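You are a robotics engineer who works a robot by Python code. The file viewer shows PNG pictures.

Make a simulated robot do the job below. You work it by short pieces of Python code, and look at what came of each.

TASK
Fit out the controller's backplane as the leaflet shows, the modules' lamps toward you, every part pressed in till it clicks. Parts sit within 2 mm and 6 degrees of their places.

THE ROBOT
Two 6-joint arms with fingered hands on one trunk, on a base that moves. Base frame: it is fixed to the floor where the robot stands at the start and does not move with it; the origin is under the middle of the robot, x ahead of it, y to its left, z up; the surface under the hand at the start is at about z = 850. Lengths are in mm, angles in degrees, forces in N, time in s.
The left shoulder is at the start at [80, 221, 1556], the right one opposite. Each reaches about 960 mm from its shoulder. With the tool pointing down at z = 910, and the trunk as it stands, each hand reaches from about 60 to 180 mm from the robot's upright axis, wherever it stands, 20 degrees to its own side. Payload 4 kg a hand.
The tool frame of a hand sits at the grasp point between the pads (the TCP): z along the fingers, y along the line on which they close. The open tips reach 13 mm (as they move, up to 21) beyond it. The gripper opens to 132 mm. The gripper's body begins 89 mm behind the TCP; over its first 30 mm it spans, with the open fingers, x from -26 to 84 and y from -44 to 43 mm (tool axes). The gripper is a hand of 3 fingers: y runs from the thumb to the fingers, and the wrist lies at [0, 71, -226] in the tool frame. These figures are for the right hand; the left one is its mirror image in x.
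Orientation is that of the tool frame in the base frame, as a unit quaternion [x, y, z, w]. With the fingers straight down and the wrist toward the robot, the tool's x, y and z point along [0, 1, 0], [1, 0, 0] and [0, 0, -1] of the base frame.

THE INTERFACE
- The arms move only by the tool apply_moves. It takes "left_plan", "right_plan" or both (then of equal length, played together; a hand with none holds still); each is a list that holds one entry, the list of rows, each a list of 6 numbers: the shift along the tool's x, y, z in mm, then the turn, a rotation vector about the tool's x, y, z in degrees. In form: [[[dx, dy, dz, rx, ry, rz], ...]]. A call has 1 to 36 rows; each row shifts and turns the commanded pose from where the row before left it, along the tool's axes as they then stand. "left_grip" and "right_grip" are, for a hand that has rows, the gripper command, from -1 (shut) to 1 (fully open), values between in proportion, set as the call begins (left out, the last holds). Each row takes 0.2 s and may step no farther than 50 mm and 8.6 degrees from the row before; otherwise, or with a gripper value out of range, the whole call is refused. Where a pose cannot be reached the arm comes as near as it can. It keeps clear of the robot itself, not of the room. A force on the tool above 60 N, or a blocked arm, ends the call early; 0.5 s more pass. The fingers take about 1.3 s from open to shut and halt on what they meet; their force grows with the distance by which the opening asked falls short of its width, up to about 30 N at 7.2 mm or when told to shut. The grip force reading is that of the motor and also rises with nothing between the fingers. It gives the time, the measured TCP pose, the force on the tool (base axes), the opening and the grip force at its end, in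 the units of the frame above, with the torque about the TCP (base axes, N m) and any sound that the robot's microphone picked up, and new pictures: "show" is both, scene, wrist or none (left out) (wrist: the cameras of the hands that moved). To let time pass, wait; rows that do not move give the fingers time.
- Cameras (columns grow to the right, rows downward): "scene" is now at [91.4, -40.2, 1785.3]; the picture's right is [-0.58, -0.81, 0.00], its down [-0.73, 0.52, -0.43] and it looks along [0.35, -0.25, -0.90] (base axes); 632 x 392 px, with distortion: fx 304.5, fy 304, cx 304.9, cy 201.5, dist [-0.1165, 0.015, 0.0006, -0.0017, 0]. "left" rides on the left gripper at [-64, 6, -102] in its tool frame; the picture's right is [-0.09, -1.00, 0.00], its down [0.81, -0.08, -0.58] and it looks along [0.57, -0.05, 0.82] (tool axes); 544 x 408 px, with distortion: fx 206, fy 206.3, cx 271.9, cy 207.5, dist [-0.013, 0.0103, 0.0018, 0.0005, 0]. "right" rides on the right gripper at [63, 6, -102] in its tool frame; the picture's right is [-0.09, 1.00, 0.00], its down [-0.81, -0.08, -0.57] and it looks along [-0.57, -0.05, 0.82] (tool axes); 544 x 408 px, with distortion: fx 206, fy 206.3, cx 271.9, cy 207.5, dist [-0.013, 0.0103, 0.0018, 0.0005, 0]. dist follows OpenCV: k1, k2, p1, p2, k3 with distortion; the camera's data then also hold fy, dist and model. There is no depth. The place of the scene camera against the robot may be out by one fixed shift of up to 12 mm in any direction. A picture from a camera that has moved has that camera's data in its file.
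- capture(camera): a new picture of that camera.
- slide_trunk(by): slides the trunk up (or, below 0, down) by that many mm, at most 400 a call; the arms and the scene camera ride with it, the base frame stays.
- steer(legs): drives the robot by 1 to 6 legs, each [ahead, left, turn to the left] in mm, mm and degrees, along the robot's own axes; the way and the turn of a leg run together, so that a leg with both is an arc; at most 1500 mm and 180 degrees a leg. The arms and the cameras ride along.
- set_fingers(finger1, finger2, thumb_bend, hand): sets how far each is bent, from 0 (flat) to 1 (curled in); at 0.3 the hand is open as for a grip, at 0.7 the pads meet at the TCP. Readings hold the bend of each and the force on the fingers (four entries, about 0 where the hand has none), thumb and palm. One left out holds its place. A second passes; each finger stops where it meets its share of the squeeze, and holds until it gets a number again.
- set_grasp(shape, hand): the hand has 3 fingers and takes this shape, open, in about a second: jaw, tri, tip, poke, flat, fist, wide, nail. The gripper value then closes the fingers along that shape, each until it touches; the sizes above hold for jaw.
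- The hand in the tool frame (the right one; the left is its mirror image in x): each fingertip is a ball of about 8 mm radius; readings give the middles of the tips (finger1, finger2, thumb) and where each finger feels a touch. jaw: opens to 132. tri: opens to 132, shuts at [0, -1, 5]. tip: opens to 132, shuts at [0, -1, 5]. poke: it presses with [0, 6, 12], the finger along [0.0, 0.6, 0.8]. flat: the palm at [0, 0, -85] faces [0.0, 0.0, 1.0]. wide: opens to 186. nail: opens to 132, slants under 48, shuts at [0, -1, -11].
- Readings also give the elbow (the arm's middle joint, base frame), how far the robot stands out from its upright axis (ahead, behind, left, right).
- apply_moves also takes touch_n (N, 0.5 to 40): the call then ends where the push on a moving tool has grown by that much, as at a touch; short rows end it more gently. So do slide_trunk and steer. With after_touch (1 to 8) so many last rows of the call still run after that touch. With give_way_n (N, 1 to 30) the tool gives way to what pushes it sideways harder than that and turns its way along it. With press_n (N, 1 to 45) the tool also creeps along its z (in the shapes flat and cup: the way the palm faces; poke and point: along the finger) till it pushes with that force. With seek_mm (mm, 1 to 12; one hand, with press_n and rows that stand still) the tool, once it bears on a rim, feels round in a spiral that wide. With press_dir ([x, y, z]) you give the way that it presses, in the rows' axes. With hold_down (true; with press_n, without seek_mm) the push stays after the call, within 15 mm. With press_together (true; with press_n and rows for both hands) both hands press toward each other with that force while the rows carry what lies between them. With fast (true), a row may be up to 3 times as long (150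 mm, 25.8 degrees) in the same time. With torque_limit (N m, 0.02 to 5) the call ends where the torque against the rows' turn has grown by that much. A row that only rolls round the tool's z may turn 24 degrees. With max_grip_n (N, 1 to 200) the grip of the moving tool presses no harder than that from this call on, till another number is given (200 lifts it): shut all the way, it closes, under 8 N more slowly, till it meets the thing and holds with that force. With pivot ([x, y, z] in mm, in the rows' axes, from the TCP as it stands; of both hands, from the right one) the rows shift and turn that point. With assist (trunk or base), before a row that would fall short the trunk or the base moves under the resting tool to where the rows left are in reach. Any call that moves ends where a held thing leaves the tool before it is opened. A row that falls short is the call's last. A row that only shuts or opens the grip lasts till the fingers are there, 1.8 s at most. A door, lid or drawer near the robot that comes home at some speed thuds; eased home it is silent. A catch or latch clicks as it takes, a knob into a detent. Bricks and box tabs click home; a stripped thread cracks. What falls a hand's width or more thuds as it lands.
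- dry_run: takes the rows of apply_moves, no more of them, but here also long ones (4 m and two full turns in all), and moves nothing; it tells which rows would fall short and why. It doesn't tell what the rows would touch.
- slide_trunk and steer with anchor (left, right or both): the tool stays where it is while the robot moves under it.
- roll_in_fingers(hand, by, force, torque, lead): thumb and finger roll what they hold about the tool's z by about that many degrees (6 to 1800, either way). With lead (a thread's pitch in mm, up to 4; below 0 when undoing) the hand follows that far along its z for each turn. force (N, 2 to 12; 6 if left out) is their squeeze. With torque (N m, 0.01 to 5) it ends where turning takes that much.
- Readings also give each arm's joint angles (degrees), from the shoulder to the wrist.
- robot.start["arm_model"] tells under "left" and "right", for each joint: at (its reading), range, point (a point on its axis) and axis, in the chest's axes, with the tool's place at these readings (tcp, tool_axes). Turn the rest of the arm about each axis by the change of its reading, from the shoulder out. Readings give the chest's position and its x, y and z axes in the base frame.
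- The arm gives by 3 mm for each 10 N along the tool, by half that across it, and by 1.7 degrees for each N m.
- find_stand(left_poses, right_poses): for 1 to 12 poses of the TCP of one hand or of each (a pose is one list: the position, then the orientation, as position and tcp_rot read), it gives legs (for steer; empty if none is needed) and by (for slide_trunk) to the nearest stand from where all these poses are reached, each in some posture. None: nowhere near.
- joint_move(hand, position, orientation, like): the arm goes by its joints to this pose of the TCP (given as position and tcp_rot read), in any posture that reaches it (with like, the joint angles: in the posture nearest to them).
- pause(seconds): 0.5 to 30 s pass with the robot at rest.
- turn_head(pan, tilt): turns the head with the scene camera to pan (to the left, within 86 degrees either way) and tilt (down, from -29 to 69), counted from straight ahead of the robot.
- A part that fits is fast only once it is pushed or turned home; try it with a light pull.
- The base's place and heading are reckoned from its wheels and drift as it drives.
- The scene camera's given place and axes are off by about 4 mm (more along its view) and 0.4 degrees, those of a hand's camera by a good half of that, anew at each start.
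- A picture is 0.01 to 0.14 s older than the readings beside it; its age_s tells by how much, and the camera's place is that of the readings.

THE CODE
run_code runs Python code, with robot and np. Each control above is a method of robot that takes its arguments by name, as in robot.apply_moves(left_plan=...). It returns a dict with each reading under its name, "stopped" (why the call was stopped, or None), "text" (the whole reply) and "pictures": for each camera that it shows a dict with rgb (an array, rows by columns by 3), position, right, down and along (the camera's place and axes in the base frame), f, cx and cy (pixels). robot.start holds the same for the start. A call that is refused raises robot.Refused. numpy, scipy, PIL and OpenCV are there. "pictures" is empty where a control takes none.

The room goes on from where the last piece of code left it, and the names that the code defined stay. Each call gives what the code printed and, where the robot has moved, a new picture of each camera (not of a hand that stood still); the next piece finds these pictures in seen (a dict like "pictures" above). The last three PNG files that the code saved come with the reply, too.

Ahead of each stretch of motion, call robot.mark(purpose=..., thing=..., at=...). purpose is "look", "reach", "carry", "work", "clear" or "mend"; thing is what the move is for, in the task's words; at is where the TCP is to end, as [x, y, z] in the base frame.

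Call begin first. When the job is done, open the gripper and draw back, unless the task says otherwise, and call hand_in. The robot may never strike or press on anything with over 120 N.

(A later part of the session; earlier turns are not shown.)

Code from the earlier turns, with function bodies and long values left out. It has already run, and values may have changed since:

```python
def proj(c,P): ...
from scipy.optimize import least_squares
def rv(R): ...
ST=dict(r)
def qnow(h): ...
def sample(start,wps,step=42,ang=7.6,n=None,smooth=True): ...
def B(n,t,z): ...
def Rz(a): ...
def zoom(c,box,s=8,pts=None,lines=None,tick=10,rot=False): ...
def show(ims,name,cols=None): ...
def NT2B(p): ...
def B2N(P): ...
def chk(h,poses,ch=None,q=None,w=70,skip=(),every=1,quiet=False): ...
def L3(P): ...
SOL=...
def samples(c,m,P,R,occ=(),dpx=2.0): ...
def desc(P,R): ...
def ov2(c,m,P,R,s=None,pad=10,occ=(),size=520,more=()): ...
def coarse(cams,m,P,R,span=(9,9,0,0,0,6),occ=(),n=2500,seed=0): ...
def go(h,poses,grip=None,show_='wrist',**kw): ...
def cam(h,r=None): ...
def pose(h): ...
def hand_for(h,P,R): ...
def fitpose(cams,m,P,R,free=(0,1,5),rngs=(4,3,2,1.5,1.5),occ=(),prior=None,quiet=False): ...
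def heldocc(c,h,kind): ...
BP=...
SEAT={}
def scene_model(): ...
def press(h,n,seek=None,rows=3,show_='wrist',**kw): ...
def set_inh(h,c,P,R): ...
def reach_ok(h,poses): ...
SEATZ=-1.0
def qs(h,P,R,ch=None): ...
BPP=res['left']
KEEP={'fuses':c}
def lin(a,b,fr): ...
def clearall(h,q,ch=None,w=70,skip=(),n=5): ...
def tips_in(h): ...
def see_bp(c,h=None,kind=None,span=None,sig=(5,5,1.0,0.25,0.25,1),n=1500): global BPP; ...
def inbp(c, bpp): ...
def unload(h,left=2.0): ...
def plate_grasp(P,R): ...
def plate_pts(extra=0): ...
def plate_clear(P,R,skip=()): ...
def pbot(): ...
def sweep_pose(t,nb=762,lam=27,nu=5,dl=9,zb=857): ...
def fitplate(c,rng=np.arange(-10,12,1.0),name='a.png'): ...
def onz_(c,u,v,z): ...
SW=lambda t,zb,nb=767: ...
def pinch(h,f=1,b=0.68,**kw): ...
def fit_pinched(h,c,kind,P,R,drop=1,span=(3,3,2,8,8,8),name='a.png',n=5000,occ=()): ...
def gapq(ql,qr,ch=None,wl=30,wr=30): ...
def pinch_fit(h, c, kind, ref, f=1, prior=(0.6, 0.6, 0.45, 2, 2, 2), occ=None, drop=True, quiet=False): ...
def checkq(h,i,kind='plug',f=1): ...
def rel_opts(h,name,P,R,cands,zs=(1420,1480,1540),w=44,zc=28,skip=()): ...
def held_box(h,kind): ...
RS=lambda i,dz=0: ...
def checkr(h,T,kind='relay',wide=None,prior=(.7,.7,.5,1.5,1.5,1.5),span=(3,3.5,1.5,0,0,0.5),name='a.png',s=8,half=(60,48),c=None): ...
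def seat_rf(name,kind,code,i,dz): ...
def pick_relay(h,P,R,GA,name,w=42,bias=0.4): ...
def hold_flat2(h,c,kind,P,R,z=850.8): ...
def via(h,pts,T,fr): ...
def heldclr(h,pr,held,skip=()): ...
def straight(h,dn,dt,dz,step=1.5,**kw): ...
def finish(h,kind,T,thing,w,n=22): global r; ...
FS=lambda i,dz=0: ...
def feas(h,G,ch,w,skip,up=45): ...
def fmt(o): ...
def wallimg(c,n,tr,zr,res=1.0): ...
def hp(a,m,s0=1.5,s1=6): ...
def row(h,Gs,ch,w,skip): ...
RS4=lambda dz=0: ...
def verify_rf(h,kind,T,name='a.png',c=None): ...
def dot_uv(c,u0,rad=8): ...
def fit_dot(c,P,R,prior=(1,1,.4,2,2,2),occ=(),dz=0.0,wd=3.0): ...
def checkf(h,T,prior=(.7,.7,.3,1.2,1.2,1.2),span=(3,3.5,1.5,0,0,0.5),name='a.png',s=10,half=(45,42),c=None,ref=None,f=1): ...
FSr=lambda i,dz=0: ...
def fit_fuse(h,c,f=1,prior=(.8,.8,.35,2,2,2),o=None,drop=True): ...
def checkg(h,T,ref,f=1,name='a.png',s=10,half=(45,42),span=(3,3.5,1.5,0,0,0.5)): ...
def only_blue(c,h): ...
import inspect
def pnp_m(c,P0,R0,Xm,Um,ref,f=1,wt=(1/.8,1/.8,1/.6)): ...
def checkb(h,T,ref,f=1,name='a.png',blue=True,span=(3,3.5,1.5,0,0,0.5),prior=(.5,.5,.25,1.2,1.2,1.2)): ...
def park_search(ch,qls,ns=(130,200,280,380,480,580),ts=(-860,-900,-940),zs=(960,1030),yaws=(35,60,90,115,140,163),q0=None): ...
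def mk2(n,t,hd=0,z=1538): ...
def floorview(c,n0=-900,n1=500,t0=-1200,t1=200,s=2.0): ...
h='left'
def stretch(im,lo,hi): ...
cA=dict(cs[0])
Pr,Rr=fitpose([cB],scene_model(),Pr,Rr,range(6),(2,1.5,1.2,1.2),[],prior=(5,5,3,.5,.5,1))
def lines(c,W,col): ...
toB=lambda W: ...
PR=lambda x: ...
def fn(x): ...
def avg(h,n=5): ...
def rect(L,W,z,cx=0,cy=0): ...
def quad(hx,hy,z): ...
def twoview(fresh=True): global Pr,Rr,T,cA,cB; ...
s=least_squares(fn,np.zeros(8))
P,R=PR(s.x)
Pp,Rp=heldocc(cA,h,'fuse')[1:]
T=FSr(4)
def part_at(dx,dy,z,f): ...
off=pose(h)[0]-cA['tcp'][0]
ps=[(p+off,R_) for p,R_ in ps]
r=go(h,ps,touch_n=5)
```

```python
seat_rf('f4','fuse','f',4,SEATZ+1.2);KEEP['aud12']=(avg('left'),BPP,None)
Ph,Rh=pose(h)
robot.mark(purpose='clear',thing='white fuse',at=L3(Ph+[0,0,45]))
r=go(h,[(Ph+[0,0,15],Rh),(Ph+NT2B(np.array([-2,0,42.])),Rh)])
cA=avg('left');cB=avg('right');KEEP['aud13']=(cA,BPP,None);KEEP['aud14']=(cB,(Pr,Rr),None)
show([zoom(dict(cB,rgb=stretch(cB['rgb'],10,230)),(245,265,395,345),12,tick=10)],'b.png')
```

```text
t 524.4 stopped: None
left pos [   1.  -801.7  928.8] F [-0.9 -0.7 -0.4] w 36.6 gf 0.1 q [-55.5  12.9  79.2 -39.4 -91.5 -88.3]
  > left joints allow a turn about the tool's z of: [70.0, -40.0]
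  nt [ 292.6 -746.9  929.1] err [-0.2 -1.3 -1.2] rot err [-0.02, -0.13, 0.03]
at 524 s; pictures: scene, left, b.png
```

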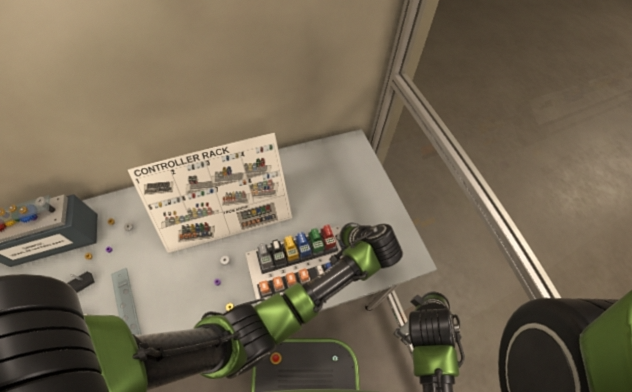

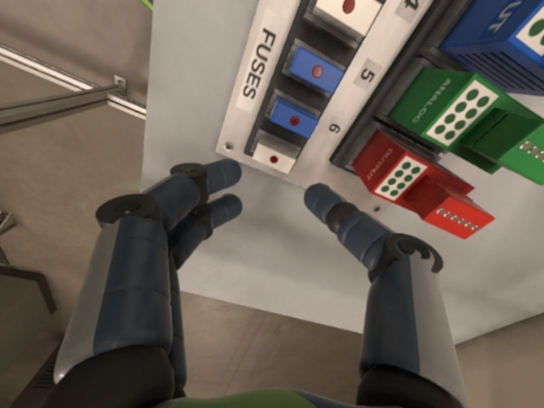

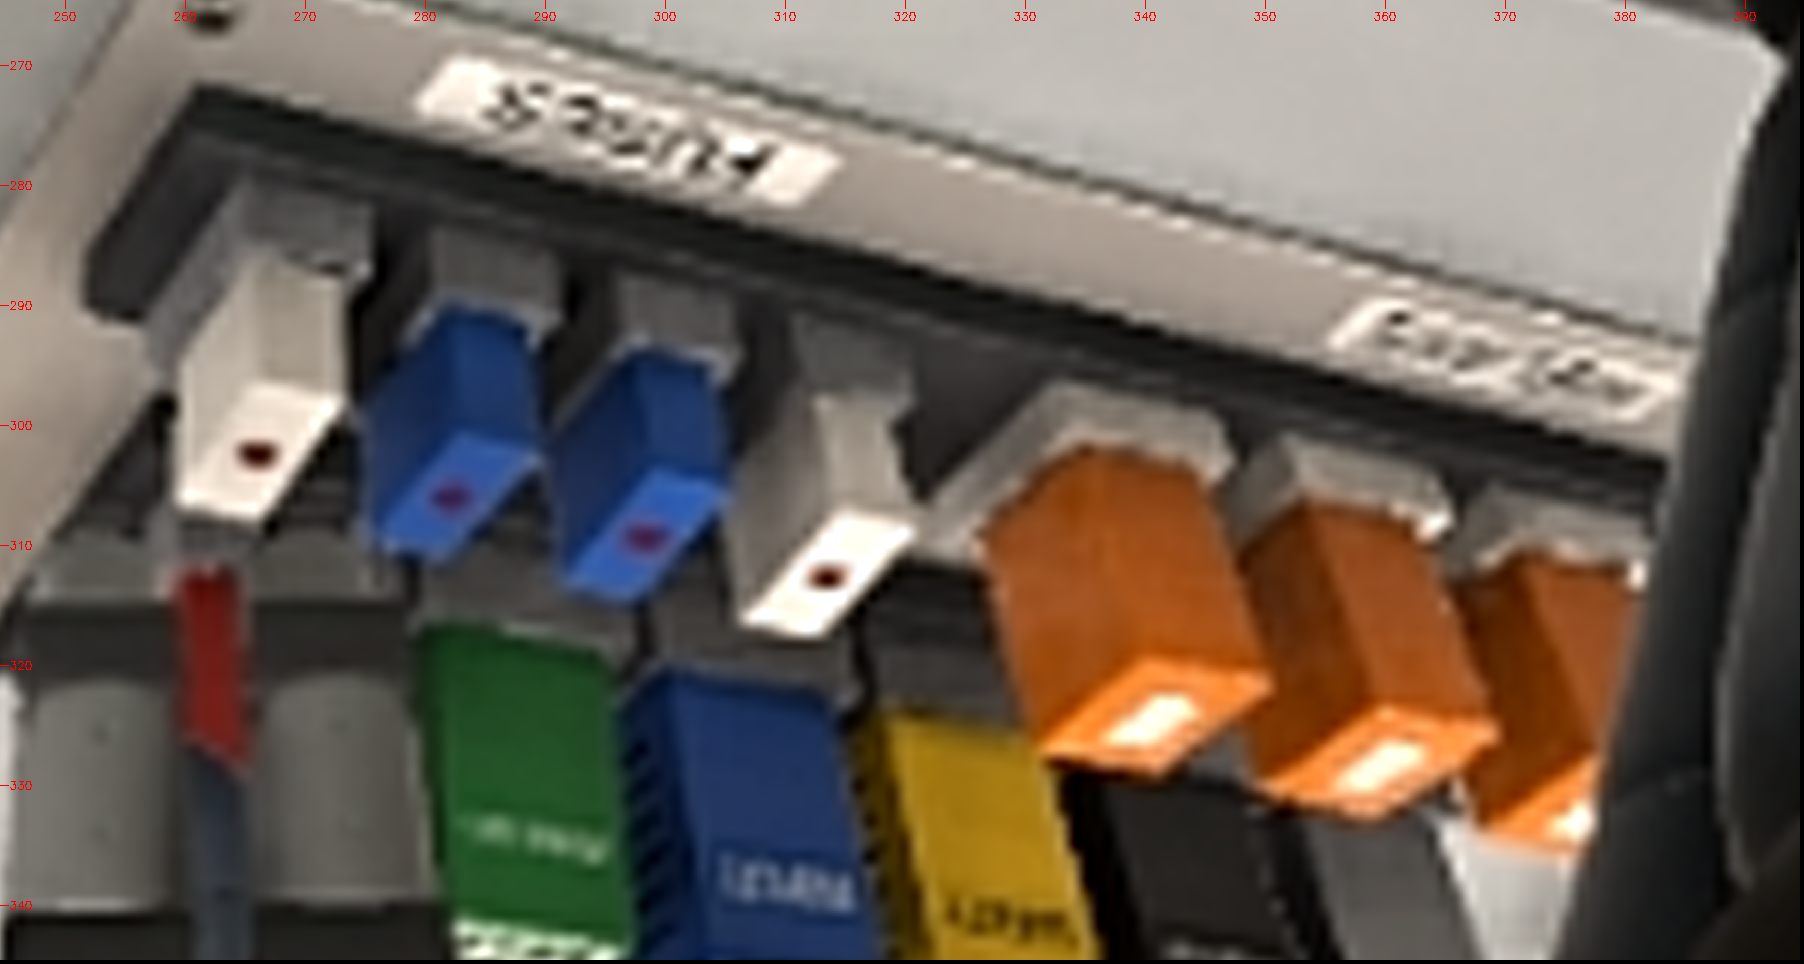

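```python
def bpfit(c,bpp,span=(4,4,2,0,0,0.6)):
    P,R=bpp;m=scene_model();P,R=coarse([c],m,P,R,span,[],n=1500);P,R=fitpose([c],m,P,R,range(6),(2,1.5),[],prior=(5,5,3,.6,.6,1),quiet=True)
    for it in range(2):
        oc=[(SOL[k],P+R@p,R) for k,p in SEAT.values()]
        P,R=fitpose([c],SOL['bp'],P,R,range(6),(1.5,1.2,1.2),oc,prior=(3,3,3,.6,.6,1),quiet=True)
    return P,R
VW={}
for k in ('aud8','aud9','aud10','aud11','aud12','aud13','aud14'):
    cc,bpp,_=KEEP[k];b=bpfit(cc,bpp);VW[k]=inbp(cc,b);print(k,desc(*b),VW[k]['position'].round(0))
I3=np.eye(3)
for nm in ('f1','f2','f3','f4'):
    p=SEAT[nm][1].copy();p[2]=BP['ms_h']+SEATZ;top=p+[0,0,26.85];obs=[]
    for k,v in VW.items():
        if (k=='aud8' and nm in('f1','f4')) or (k in('aud9','aud10','aud11') and nm=='f4'): continue
        u=proj(v,top+[0,0,1.2])[0]
        if not(10<u[0]<534 and 10<u[1]<398): continue
        dist=np.linalg.norm(v['position']-top);rad=int(np.clip(round(206*5.0/dist),3,9))
        u=dot_uv(v,dot_uv(v,u,rad),rad);obs.append((k,v,u))
    s=least_squares(lambda x:np.concatenate([proj(v,top+x)[0]-u for k,v,u in obs]),np.zeros(3),loss='soft_l1',f_scale=0.4)
    print(nm,'top - nominal',s.x.round(2),[(k[3:],e.round(1).tolist()) for (k,v,u),e in zip(obs,s.fun.reshape(-1,2))])
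```

```text
aud8 nt [377.96, -611.89, 849.57] yaw -0.3 tilt(n,t) [-0.1, 0.3] [-106. -138.  136.]
aud9 nt [376.48, -611.13, 850.61] yaw -0.2 tilt(n,t) [0.1, -0.0] [-103. -104.  140.]
aud10 nt [377.95, -611.52, 850.48] yaw -0.3 tilt(n,t) [0.1, -0.1] [-106. -104.  188.]
aud11 nt [377.3, -611.74, 849.65] yaw -0.3 tilt(n,t) [0.0, 0.1] [-159. -190.  215.]
aud12 nt [377.7, -610.52, 851.15] yaw -0.1 tilt(n,t) [-0.0, -0.2] [-109.  -73.  136.]
aud13 nt [378.05, -610.18, 852.1] yaw -0.0 tilt(n,t) [-0.5, -0.7] [-110.  -73.  177.]
aud14 nt [377.83, -612.51, 851.46] yaw -0.5 tilt(n,t) [-1.3, -0.0] [-361. -247.  222.]
f1 top - nominal [-1.5 -0.4  2.9] [('9', [0.1, 0.0]), ('10', [-0.1, -0.1]), ('11', [-0.2, 0.2]), ('14', [0.3, -0.1])]
f2 top - nominal [-0.8 -0.   1.9] [('8', [-0.0, 0.2]), ('9', [-0.2, 0.4]), ('10', [-0.2, 0.2]), ('11', [-0.1, -0.0]), ('12', [-0.2, -0.1]), ('13', [-0.7, 0.1]), ('14', [0.1, -0.9])]
f3 top - nominal [ 0.1 -0.   1.3] [('8', [0.1, 0.1]), ('9', [-0.3, 0.4]), ('10', [-0.3, 0.0]), ('11', [-0.0, 0.1]), ('12', [-0.4, -0.1]), ('13', [-0.8, 0.1]), ('14', [-0.6, -1.4])]
f4 top - nominal [-1.   0.1  2.7] [('12', [0.1, 0.2]), ('13', [-0.1, -0.1]), ('14', [0.5, -0.3])]
at 524 s; pictures: none, as the robot has not moved
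```

```python
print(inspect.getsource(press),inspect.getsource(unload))
m,oc=see_bp(cA)
def thumb_at(i,dz,dn=1.0):
    Ph,Rh=pose(h);tip=np.array(ST[h+'_fingertips'][2]);P,R=FS(i)
    return P+R@np.array([dn,0,26.85+8+dz])-Rh@tip,Rh
ps=[thumb_at(4,16,8),thumb_at(4,6.5),thumb_at(4,4.5)]
chk(h,ps+[thumb_at(4,-1)],w=36,skip=('f4',));print(clearall(h,qs(h,*thumb_at(4,-1))[0],w=36,skip=('f4',)),clearall(h,qs(h,*thumb_at(1,-1))[0],w=36,skip=('f1',)))
print([gapq(qs(h,*thumb_at(i,0))[0],qnow('right'),wl=36,wr=75)[:3] for i in (4,3,2,1)],reach_ok(h,ps+[thumb_at(4,-3)]))
print((np.array(ST[h+'_fingertips'])@pose(h)[1].T)@FS(4)[1])
```

```text
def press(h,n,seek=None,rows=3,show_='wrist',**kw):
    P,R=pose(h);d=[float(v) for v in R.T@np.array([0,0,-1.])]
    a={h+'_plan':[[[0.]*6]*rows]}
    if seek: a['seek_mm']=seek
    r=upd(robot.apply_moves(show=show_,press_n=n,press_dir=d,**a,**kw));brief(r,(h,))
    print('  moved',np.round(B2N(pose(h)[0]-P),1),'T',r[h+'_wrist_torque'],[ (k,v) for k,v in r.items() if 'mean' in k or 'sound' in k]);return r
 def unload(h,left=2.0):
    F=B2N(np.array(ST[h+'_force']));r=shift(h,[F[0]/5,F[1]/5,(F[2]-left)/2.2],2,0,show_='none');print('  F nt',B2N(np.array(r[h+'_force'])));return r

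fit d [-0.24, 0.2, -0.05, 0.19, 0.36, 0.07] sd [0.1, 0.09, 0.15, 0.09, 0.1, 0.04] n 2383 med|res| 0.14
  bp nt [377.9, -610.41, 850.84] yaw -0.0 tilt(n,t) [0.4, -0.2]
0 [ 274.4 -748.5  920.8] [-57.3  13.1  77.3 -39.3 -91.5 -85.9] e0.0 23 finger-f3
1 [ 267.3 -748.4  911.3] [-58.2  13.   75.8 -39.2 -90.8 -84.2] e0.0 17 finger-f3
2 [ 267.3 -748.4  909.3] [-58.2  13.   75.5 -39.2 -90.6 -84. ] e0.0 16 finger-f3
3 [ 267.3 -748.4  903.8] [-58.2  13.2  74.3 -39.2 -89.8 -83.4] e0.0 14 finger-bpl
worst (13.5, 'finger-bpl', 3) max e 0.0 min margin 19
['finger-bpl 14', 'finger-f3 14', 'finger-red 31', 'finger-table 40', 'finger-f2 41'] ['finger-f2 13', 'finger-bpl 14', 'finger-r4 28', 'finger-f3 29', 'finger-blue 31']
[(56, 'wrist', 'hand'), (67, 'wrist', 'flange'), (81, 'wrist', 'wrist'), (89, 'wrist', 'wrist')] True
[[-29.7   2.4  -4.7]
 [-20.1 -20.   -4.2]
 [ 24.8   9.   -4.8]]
at 524 s; pictures: scene
```

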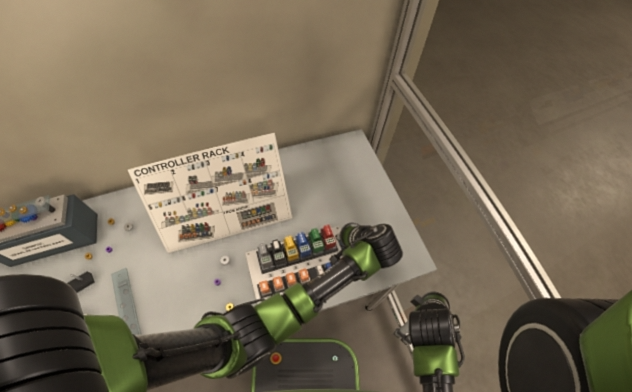

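```python
robot.mark(purpose='work',thing='white fuse',at=L3(thumb_at(4,1)[0]))
r=go(h,[thumb_at(4,20,12),thumb_at(4,9,2),thumb_at(4,5.5),thumb_at(4,5)]);c=cam(h,r)
tipw=pose(h)[0]+pose(h)[1]@np.array(ST[h+'_fingertips'][2]);m,oc=see_bp(c,span=(3,3,1.5,0,0,.4));e=(tipw-FS(4)[0])@FS(4)[1];print('thumb over fuse',e-[0,0,34.85])
if abs(e[1])<2.5 and abs(e[0])<6:
    r=press(h,13,rows=5);print(r[h+'_fingertips'],r[h+'_finger forces'],r[h+'_touch'])
    c=cam(h,r);tipw=pose(h)[0]+pose(h)[1]@np.array(ST[h+'_fingertips'][2]);m,oc=see_bp(c,span=(3,3,1.5,0,0,.4));print('thumb over fuse',(tipw-FS(4)[0])@FS(4)[1]-[0,0,34.85])
    cr=avg('right');show([zoom(dict(cr,rgb=stretch(cr['rgb'],10,230)),(245,265,345,345),12,tick=10)],'b.png')
```

```text
t 525.4 stopped: None
left pos [ -22.7 -793.5  910.6] F [ 0.1 -1.1  0. ] w 36.6 gf 0.0 q [-58.5  12.3  76.9 -39.4 -91.1 -84.1]
  > left joints allow a turn about the tool's z of: [80.0, -50.0]
  nt [ 267.5 -747.4  910.9] err [0.2 1.  1.1] rot err [-0.04, 0.03, -0.04]
fit d [0.01, -0.04, -0.36, 0.02, 0.37, -0.04] sd [0.1, 0.08, 0.15, 0.08, 0.1, 0.04] n 2250 med|res| 0.13
  bp nt [377.47, -610.2, 851.36] yaw -0.1 tilt(n,t) [0.4, -0.0]
thumb over fuse [1.8 0.5 5.2]
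t 526.6 stopped: None
left pos [ -21.5 -794.2  905.4] F [ 1.9  1.1 13.6] w 38.0 gf 0.1 q [-58.6  12.6  75.5 -40.1 -90.5 -83.3]
  > left joints allow a turn about the tool's z of: [80.0, -50.0]
  moved [ 1.1  1.  -5. ] T [0.05, -0.44, 0.05] [('left_mean force', [1.34, 1.23, 8.69]), ('right_mean force', [0.02, -0.09, 0.13])]
[[-12.0, 27.3, 4.4], [12.3, 25.5, 4.8], [-0.7, -26.4, 4.6]] [0.0, 0.0, 0.0, 0.1, 13.3, 0.0] [None, None, [-4.8, -30.4, 14.0]]
fit d [-0.07, -0.0, -0.19, 0.06, 0.42, -0.02] sd [0.1, 0.08, 0.15, 0.08, 0.11, 0.04] n 2242 med|res| 0.13
  bp nt [377.33, -609.48, 851.01] yaw -0.2 tilt(n,t) [0.4, -0.1]
thumb over fuse [3.1 0.9 0.9]
at 527 s; pictures: scene, left, b.png
```

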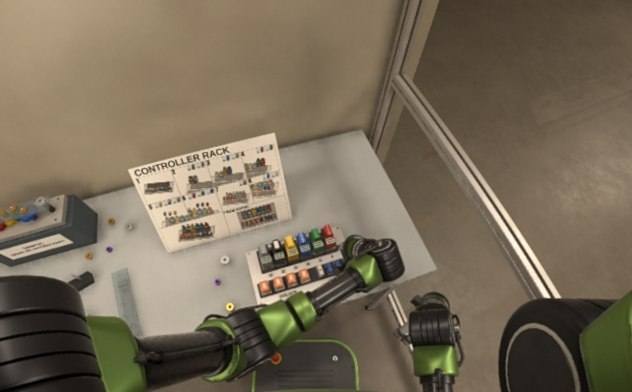

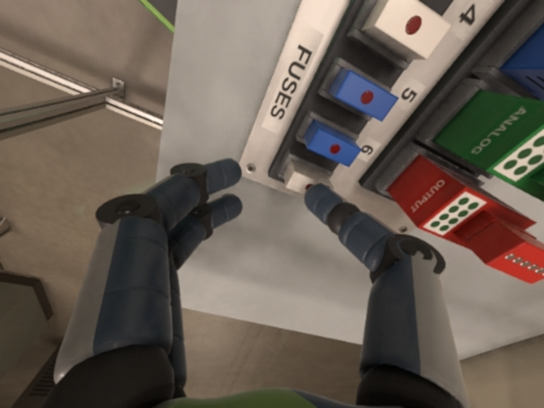

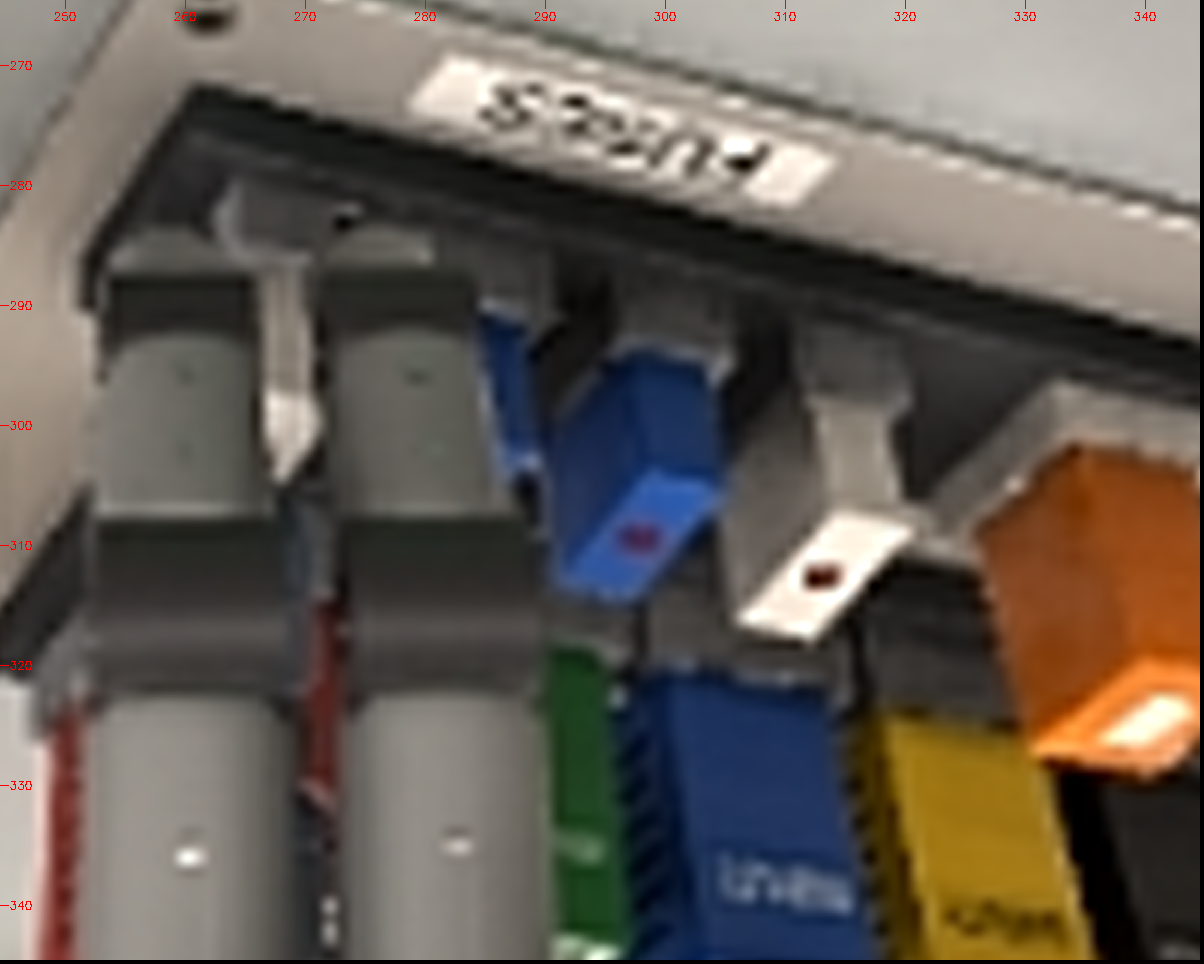

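```python
Ph,Rh=pose(h)
robot.mark(purpose='reach',thing='blue fuse',at=L3(thumb_at(2,6)[0]))
a=thumb_at(2,6,0)
r=go(h,[(Ph+[0,0,9],Rh),((Ph+a[0])/2+[0,0,9],Rh),(a[0]+[0,0,2],Rh),a])
cA=avg('left');cB=avg('right');m,oc=see_bp(cA,span=(3,3,1.5,0,0,.4))
def bpfit2(c,bpp,span=(4,4,2,0,0,0.6),tl=0.25):
    P,R=bpp;R=Rz(np.degrees(np.arctan2(R[1,0],R[0,0])));m=scene_model();P,R=coarse([c],m,P,R,span,[],n=1500);P,R=fitpose([c],m,P,R,range(6),(2,1.5),[],prior=(5,5,3,tl,tl,1),quiet=True)
    for it in range(2):
        oc=[(SOL[k],P+R@p,R) for k,p in SEAT.values()]
        P,R=fitpose([c],SOL['bp'],P,R,range(6),(1.5,1.2,1.2),oc,prior=(2,2,2,tl/2,tl/2,.5),quiet=True)
    return P,R
def dots(views,names=('f1','f2','f3','f4')):
    for nm in names:
        p=SEAT[nm][1].copy();p[2]=BP['ms_h']+SEATZ;top=p+[0,0,26.85];obs=[]
        for k,v in views.items():
            u=proj(v,top+[0,0,1.2])[0]
            if not(10<u[0]<534 and 10<u[1]<398): continue
            dist=np.linalg.norm(v['position']-top);rad=int(np.clip(round(206*5.0/dist),3,9))
            u=dot_uv(v,dot_uv(v,u,rad),rad);obs.append((k,v,u))
        s=least_squares(lambda x:np.concatenate([proj(v,top+x)[0]-u for k,v,u in obs]),np.zeros(3),loss='soft_l1',f_scale=0.4)
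        # height from each view alone, if the top lies on the socket's axis line
        print(nm,'top - nominal',s.x.round(2),[(k,u.round(1).tolist(),e.round(1).tolist()) for (k,v,u),e in zip(obs,s.fun.reshape(-1,2))])
VW['15']=inbp(cA,bpfit2(cA,BPP));VW['16']=inbp(cB,bpfit2(cB,(Pr,Rr)))
dots({k:VW[k] for k in('15','16')},('f4','f3'))
show([zoom(dict(cB,rgb=stretch(cB['rgb'],10,230)),(245,265,345,345),12,tick=10)],'b.png')
```

```text
t 528.0 stopped: None
left pos [  -5.8 -741.1  907.2] F [0.2 0.8 2.8] w 36.9 gf 0.0 q [-57.1   3.8  87.1 -39.5 -91.7 -86.3]
  > left joints allow a turn about the tool's z of: [70.0, -40.0]
  nt [ 264.  -692.4  907.1] err [-1.6 -1.2 -4.1] rot err [-0.06, 0.52, -0.02]
fit d [-0.04, 0.4, 0.25, 0.43, 0.05, 0.14] sd [0.08, 0.08, 0.1, 0.07, 0.07, 0.04] n 2509 med|res| 0.08
  bp nt [377.43, -609.75, 851.64] yaw -0.2 tilt(n,t) [0.1, -0.4]
f4 top - nominal [0.  0.1 1.7] [('15', [279.0, 243.1], [0.1, 0.3]), ('16', [266.1, 302.5], [0.4, -0.7])]
f3 top - nominal [-0.9  1.1  3.3] [('15', [295.5, 218.5], [0.1, 0.2]), ('16', [283.4, 306.6], [0.4, -0.4])]
at 528 s; pictures: scene, left, b.png
```

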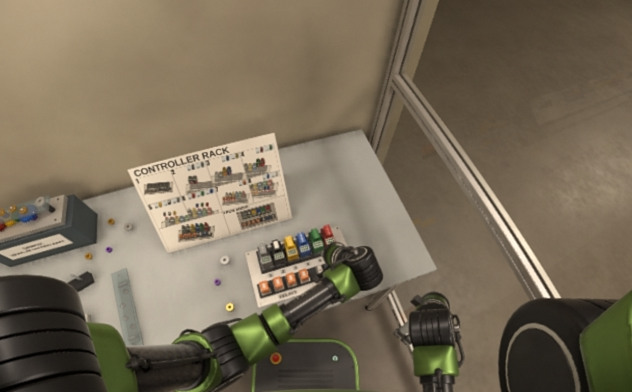

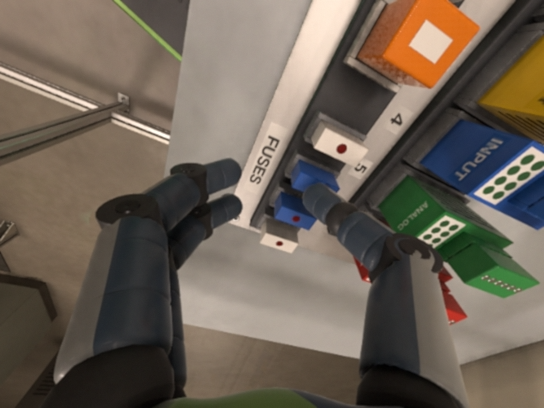

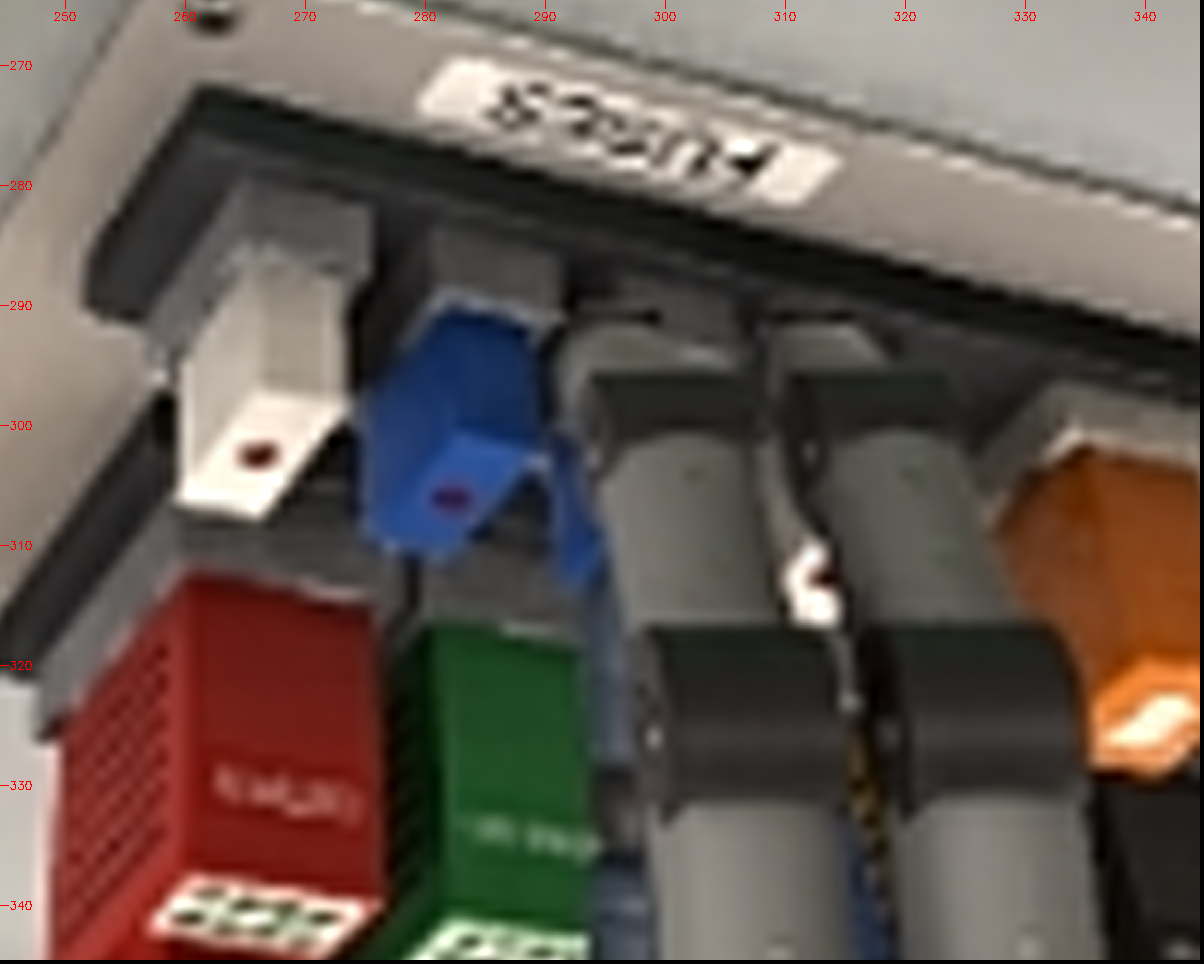

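```python
tipw=pose(h)[0]+pose(h)[1]@np.array(ST[h+'_fingertips'][2]);e=(tipw-FS(2)[0])@FS(2)[1]-[0,0,34.85];print('thumb over fuse',e)
robot.mark(purpose='work',thing='blue fuse',at=L3(thumb_at(2,1)[0]))
r=press(h,12,rows=4);print(r[h+'_finger forces'])
Ph,Rh=pose(h);a=thumb_at(1,7.5,2.0);F=B2N(np.array(r[h+'_force']));sp=np.array([0,0,F[2]*0.3])
robot.mark(purpose='reach',thing='white fuse',at=L3(a[0]))
r=go(h,[(Ph+[0,0,9]+sp,Rh),(a[0]+[0,0,3]+sp,Rh),(a[0]+sp,Rh)]);c=cam(h,r)
m,oc=see_bp(c,span=(3,3,1.5,0,0,.4));tipw=pose(h)[0]+pose(h)[1]@np.array(ST[h+'_fingertips'][2]);e=(tipw-FS(1)[0])@FS(1)[1]-[0,0,34.85];print('thumb over fuse',e)
```

```text
thumb over fuse [-1.3 -0.7  2.1]
t 528.9 stopped: None
left pos [  -3.4 -742.   905.9] F [-0.5 -0.1 11. ] w 36.4 gf 0.0 q [-57.3   3.9  86.7 -40.  -91.6 -85.9]
  > left joints allow a turn about the tool's z of: [70.0, -40.0]
  moved [ 1.5  0.8 -1. ] T [0.03, -0.33, 0.01] [('left_mean force', [0.63, 0.38, 8.39]), ('right_mean force', [0.03, 0.12, -0.12])]
[0.0, 0.0, 0.1, 0.1, 11.4, 0.1]
t 530.1 stopped: None
left pos [   5.8 -718.   911. ] F [ 0.2 -0.2 -0.2] w 37.2 gf 0.0 q [-55.6  -0.4  92.6 -39.4 -91.9 -88.3]
  > left joints allow a turn about the tool's z of: [70.0, -40.0]
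  nt [ 266.1 -664.8  911. ] err [-1.4 -0.9 -4.8] rot err [0.04, 0.61, -0.15]
fit d [-0.05, -0.06, -0.84, 0.02, 0.59, -0.04] sd [0.07, 0.07, 0.09, 0.06, 0.07, 0.04] n 2844 med|res| 0.09
  bp nt [377.22, -610.43, 849.66] yaw -0.1 tilt(n,t) [0.6, -0.0]
thumb over fuse [ 0.2 -0.5  6.6]
at 530 s; pictures: scene, left
```

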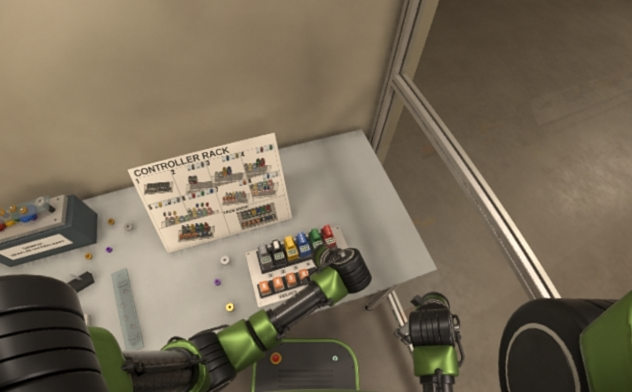

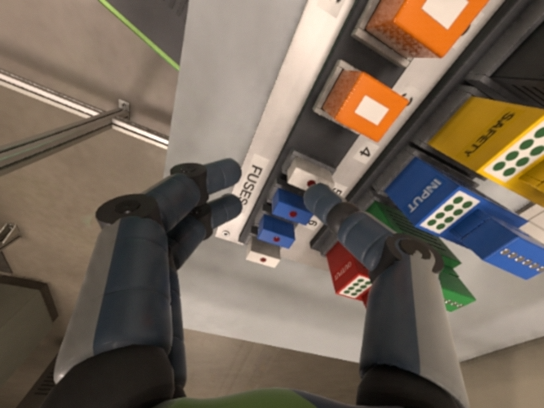

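```python
robot.mark(purpose='work',thing='white fuse',at=L3(thumb_at(1,1)[0]))
r=press(h,13,rows=5);print(r[h+'_finger forces']);c=cam(h,r)
m,oc=see_bp(c,span=(3,3,1.5,0,0,.4));tipw=pose(h)[0]+pose(h)[1]@np.array(ST[h+'_fingertips'][2]);print('thumb over fuse',(tipw-FS(1)[0])@FS(1)[1]-[0,0,34.85])
for k in ('f1','f2','f3','f4'): SEAT[k][1][2]=BP['ms_h']+SEATZ+1.3
for k,(kk,p) in SEAT.items(): print(k,kk,np.round(p,1))
print({k:(v[0]['hand'],None if v[2] is None else 'held') for k,v in KEEP.items() if isinstance(v,tuple) and len(v)==3 and isinstance(v[0],dict) and 'hand' in v[0]})
```

```text
t 531.5 stopped: None
left pos [   7.3 -715.1  905.3] F [ 2.2  2.6 12.9] w 37.9 gf 0.1 q [-56.1  -0.1  91.1 -40.2 -91.3 -87.1]
  > left joints allow a turn about the tool's z of: [70.0, -40.0]
  moved [ 0.1  0.9 -5.9] T [0.08, -0.45, 0.08] [('left_mean force', [1.36, 1.61, 8.51]), ('right_mean force', [-0.09, 0.0, -0.01])]
[0.1, 0.0, 0.1, 0.1, 13.3, 0.0]
fit d [-0.12, -0.02, -0.77, 0.09, 0.6, -0.01] sd [0.07, 0.07, 0.09, 0.06, 0.07, 0.04] n 2780 med|res| 0.10
  bp nt [377.14, -609.13, 849.4] yaw -0.0 tilt(n,t) [0.6, -0.1]
thumb over fuse [ 1.9 -1.2  2.1]
grey module [  0.  100.   14.1]
black module [ 0.  60.  14.1]
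yellow module [ 0.  20.  14.1]
blue module [  0.  -20.   14.1]
green module [  0.  -60.   14.1]
red module [   0.  -100.    14.1]
pgrey plug [  9.  100.   66.3]
pblack plug [ 9.  60.  66.3]
pyellow plug [ 9.  20.  66.3]
pgreen plug [  9.  -60.   66.3]
pblue plug [  9.  -20.   66.3]
pred plug [   9.  -100.    66.3]
r1 relay [-87.1 125.1  14.1]
r2 relay [-87.1  85.1  14.1]
r3 relay [-87.1  45.1  14.1]
r4 relay [-87.1   5.1  14.1]
f3 fuse [ -87.1 -100.9   15.4]
f2 fuse [-87.1 -72.9  15.4]
f1 fuse [-87.1 -44.9  15.4]
f4 fuse [ -87.1 -128.9   15.4]
{'aud1': ('right', 'held'), 'aud2': ('right', 'held'), 'aud3': ('right', None), 'aud4': ('right', None), 'aud5': ('right', None), 'aud6': ('right', 'held'), 'aud7': ('right', None), 'aud8': ('right', None), 'aud9': ('right', None), 'aud10': ('right', None), 'aud11': ('right', None), 'aud12': ('left', None), 'aud13': ('left', None), 'aud14': ('right', None)}
at 532 s; pictures: scene, left
```

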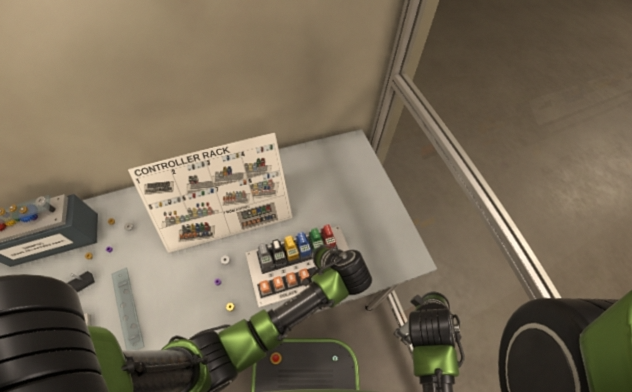

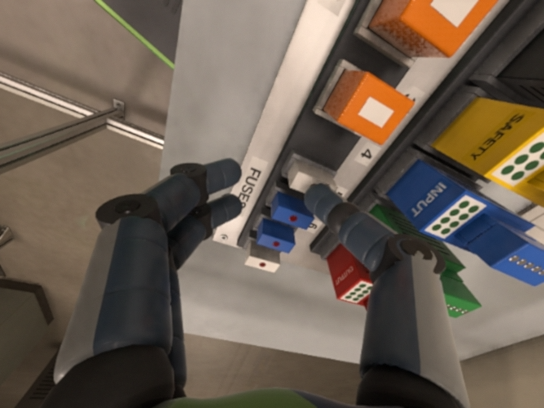

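```python
Ph,Rh=pose(h);sp=np.array([0,0,5.])
W1=(B(262,-590,985),Rh)
pr=sample((Ph,Rh),[(Ph+[0,0,22],Rh),(B(264,-645,960),Rh),W1],step=34,ang=8)
chk(h,pr,w=70,skip=('f1',))
robot.mark(purpose='clear',thing='white fuse',at=L3(W1[0]))
if reach_ok(h,pr):
    r=go(h,[(p+sp,R_) for p,R_ in pr],grip=60)
cA=avg('left');cB=avg('right');m,oc=see_bp(cA,span=(3,3,1.5,0,0,.4))
show([np.asarray(cA['rgb']).astype(np.uint8),np.asarray(cB['rgb']).astype(np.uint8)],'b.png')
```

```text
0 [ 266.  -662.3  935.5] [-55.6  -0.2  96.1 -40.2 -95.  -90.7] e0.0 32 finger-blue
1 [ 264.  -644.8  960.2] [-55.2  -2.7 102.9 -40.5 -97.9 -93.9] e0.0 46 finger-blue
2 [ 262.6 -619.3  976.9] [-54.1  -6.2 109.3 -40.7 -99.5 -96.5] e0.0 58 finger-yellow
3 [ 262. -590.  985.] [-52.6 -10.3 114.6 -40.6 -99.4 -98.5] e0.0 64 finger-yellow
worst (31.7, 'finger-blue', 0) max e 0.0 min margin 11
t 533.1 stopped: None
left pos [  33.4 -646.3  985.6] F [-0.4  0.1  0.1] w 59.7 gf 0.0 q [-51.9 -10.8 115.4 -39.9 -99.  -99.1]
  > left joints allow a turn about the tool's z of: [70.0, -20.0]
  nt [ 266.  -589.2  985.5] err [ 4.   0.8 -4.5] rot err [-0.26, 0.74, -0.17]
fit d [0.0, 0.23, 0.15, 0.21, -0.06, 0.05] sd [0.08, 0.07, 0.13, 0.06, 0.09, 0.04] n 3228 med|res| 0.20
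  bp nt [377.85, -609.24, 851.22] yaw -0.1 tilt(n,t) [-0.1, -0.2]
at 533 s; pictures: scene, left, b.png
```

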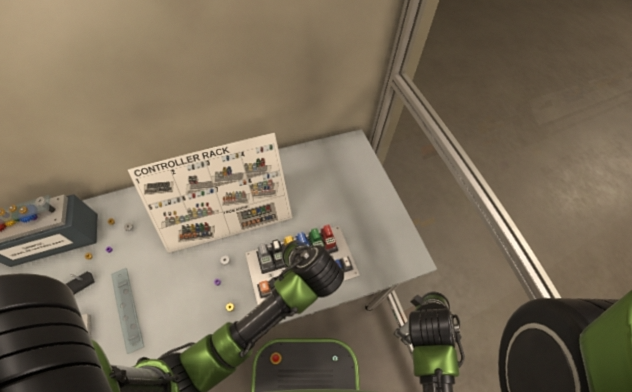

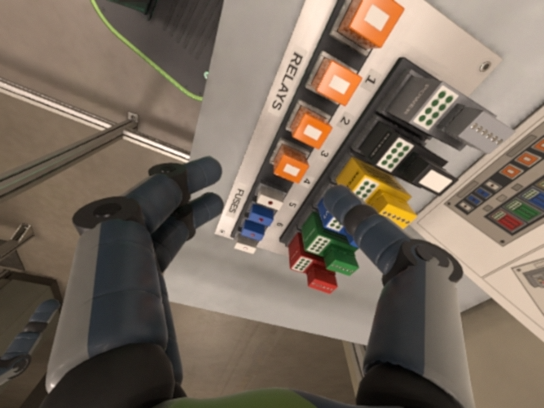

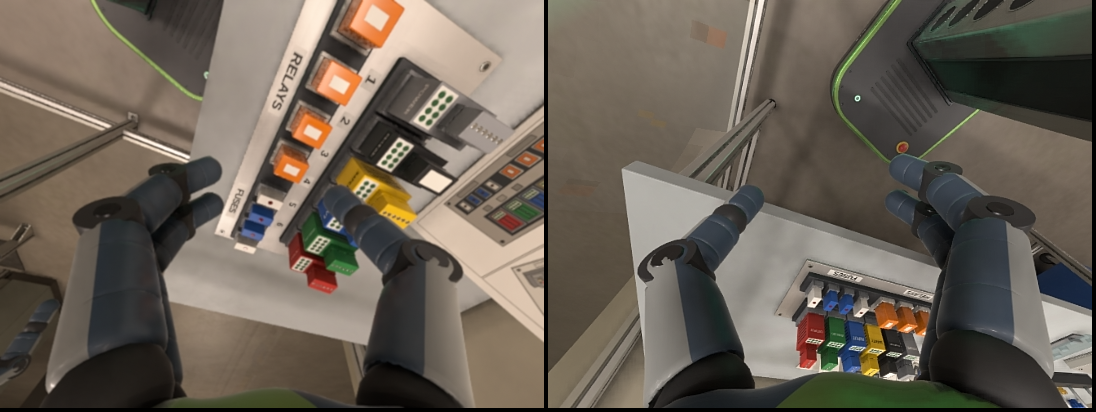

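```python
VW={}
KEEP['aud17']=(cA,BPP,None);KEEP['aud18']=(cB,(Pr,Rr),None)
for k in ('aud8','aud9','aud10','aud11','aud12','aud13','aud17','aud18'):
    cc,bpp,_=KEEP[k];b=bpfit2(cc,bpp);VW[k]=inbp(cc,b);print(k,desc(*b),VW[k]['position'].round(0))
def aud(nm,keys,span=(1.5,1.5,2,1,1,1),pic=False):
    k,p=SEAT[nm];oc=[(SOL[kk],pp,I3) for n2,(kk,pp) in SEAT.items() if n2!=nm]+[(SOL['bp'],np.zeros(3),I3)];kk='bplug' if nm=='pblack' else k
    V=[VW[q] for q in keys if len(samples(VW[q],SOL[kk],p,I3,oc)[0])>20]
    P,R=coarse(V,kk,p,I3,span,oc,n=800);P,R=fitpose(V,kk,P,R,range(6),(1.5,1.2,1.2),oc,prior=(1,1,2,2,2,2),quiet=True)
    Ht=max(hi[2] for lo,hi in SOL[kk]['boxes']);top=np.array([0,0,Ht])
    print(nm,len(V),'foot',np.round(P-p,1),'top',np.round(P+R@top-p-top,1),'rot',np.round(np.degrees(rv(R)),1))
    return [ov2(v,kk,P,R,occ=oc,size=360) for v in V] if pic else None
for nm in ('r1','r2','r3','r4','grey','black','yellow','blue','green','red','pgrey','pblack','pyellow','pblue','pgreen','pred'): aud(nm,list(VW))
for nm in ('f1','f2','f3','f4'): aud(nm,['aud17','aud18'])
```

```text
aud8 nt [377.97, -611.89, 849.61] yaw -0.3 tilt(n,t) [-0.1, 0.2] [-106. -138.  136.]
aud9 nt [376.44, -611.16, 850.5] yaw -0.3 tilt(n,t) [0.3, -0.0] [-104. -104.  140.]
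aud10 nt [377.92, -611.55, 850.32] yaw -0.3 tilt(n,t) [0.2, -0.1] [-106. -104.  188.]
aud11 nt [377.32, -611.7, 849.71] yaw -0.3 tilt(n,t) [-0.0, 0.0] [-159. -190.  215.]
aud12 nt [377.75, -610.59, 850.88] yaw -0.1 tilt(n,t) [0.1, -0.0] [-109.  -74.  135.]
aud13 nt [377.88, -610.25, 850.66] yaw -0.0 tilt(n,t) [0.3, -0.5] [-112.  -74.  177.]
aud17 nt [377.94, -609.6, 849.92] yaw -0.1 tilt(n,t) [-0.1, 0.1] [-138.   81.  234.]
aud18 nt [377.6, -610.66, 849.36] yaw -0.4 tilt(n,t) [-0.2, -0.1] [-366. -247.  217.]
r1 4 foot [0.9 0.6 0.8] top [0.3 0.3 0.8] rot [ 0.4 -1.  -0.6]
r2 4 foot [1.  0.4 1.3] top [ 0.2 -0.9  1.3] rot [ 2.  -1.2  0.5]
r3 6 foot [0.1 0.4 1.3] top [ 0.2 -0.4  1.3] rot [ 1.2  0.1 -0.4]
r4 6 foot [0.1 0.8 1.6] top [0.  0.7 1.6] rot [ 0.2 -0.2  0.4]
grey 5 foot [0.4 0.6 1.2] top [0.6 0.1 1.2] rot [0.5 0.2 0.3]
black 6 foot [-0.6 -0.   1.2] top [-0.2 -0.1  1.2] rot [0.1 0.4 0.5]
yellow 6 foot [-0.   0.7  1.2] top [-0.5  0.2  1.2] rot [ 0.4 -0.4  0.9]
blue 7 foot [-0.5 -0.5  1.8] top [-0.8  1.8  1.8] rot [-2.3 -0.2  0.6]
green 8 foot [0.1 0.2 1.3] top [-0.2 -0.3  1.3] rot [ 0.4 -0.3  0.1]
red 8 foot [ 0.6 -0.   1. ] top [0.1 0.2 1. ] rot [-0.2 -0.5  0. ]
pgrey 3 foot [0.9 0.4 0.7] top [1.  0.4 0.7] rot [0.1 0.1 0.1]
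pblack 3 foot [-0.3  0.   1. ] top [-0. -0.  1.] rot [0.  0.6 0.3]
pyellow 4 foot [-0.4  0.1  1.5] top [-1.6 -0.5  1.5] rot [ 1.6 -3.   2.1]
pblue 2 foot [-0.5  1.8  2.2] top [-1.7  2.2  2.2] rot [-0.9 -2.8  0.1]
pgreen 6 foot [-0.5 -0.8  1. ] top [-0.6 -0.8  1. ] rot [-0.  -0.4  0.7]
pred 8 foot [ 0.8 -0.   1. ] top [-0.   0.3  1. ] rot [-0.7 -1.9  0.3]
f1 2 foot [ 0.7 -0.7  0.8] top [ 0.2 -0.1  0.8] rot [-1.3 -1.   1.3]
f2 2 foot [0.1 0.2 0.9] top [-0.1  0.3  0.9] rot [-0.2 -0.4 -0.6]
f3 2 foot [ 0.5 -0.8  0.7] top [ 0.2 -0.   0.7] rot [-1.6 -0.7  0.6]
f4 2 foot [ 0.4 -0.3  0.6] top [0.4 0.3 0.6] rot [-1.3 -0.2  0.7]
at 533 s; pictures: none, as the robot has not moved
```

```python
ims=aud('blue',list(VW),pic=True);show(ims[:4],'a.png');show(ims[4:],'b.png')
d=dict(cB,rgb=stretch(cB['rgb'],5,220));show([zoom(d,(240,300,380,385),12,tick=10)],'c.png')
```

```text
blue 7 foot [-0.5 -0.5  1.8] top [-0.8  1.8  1.8] rot [-2.3 -0.2  0.6]
at 533 s; pictures: a.png, b.png, c.png
```

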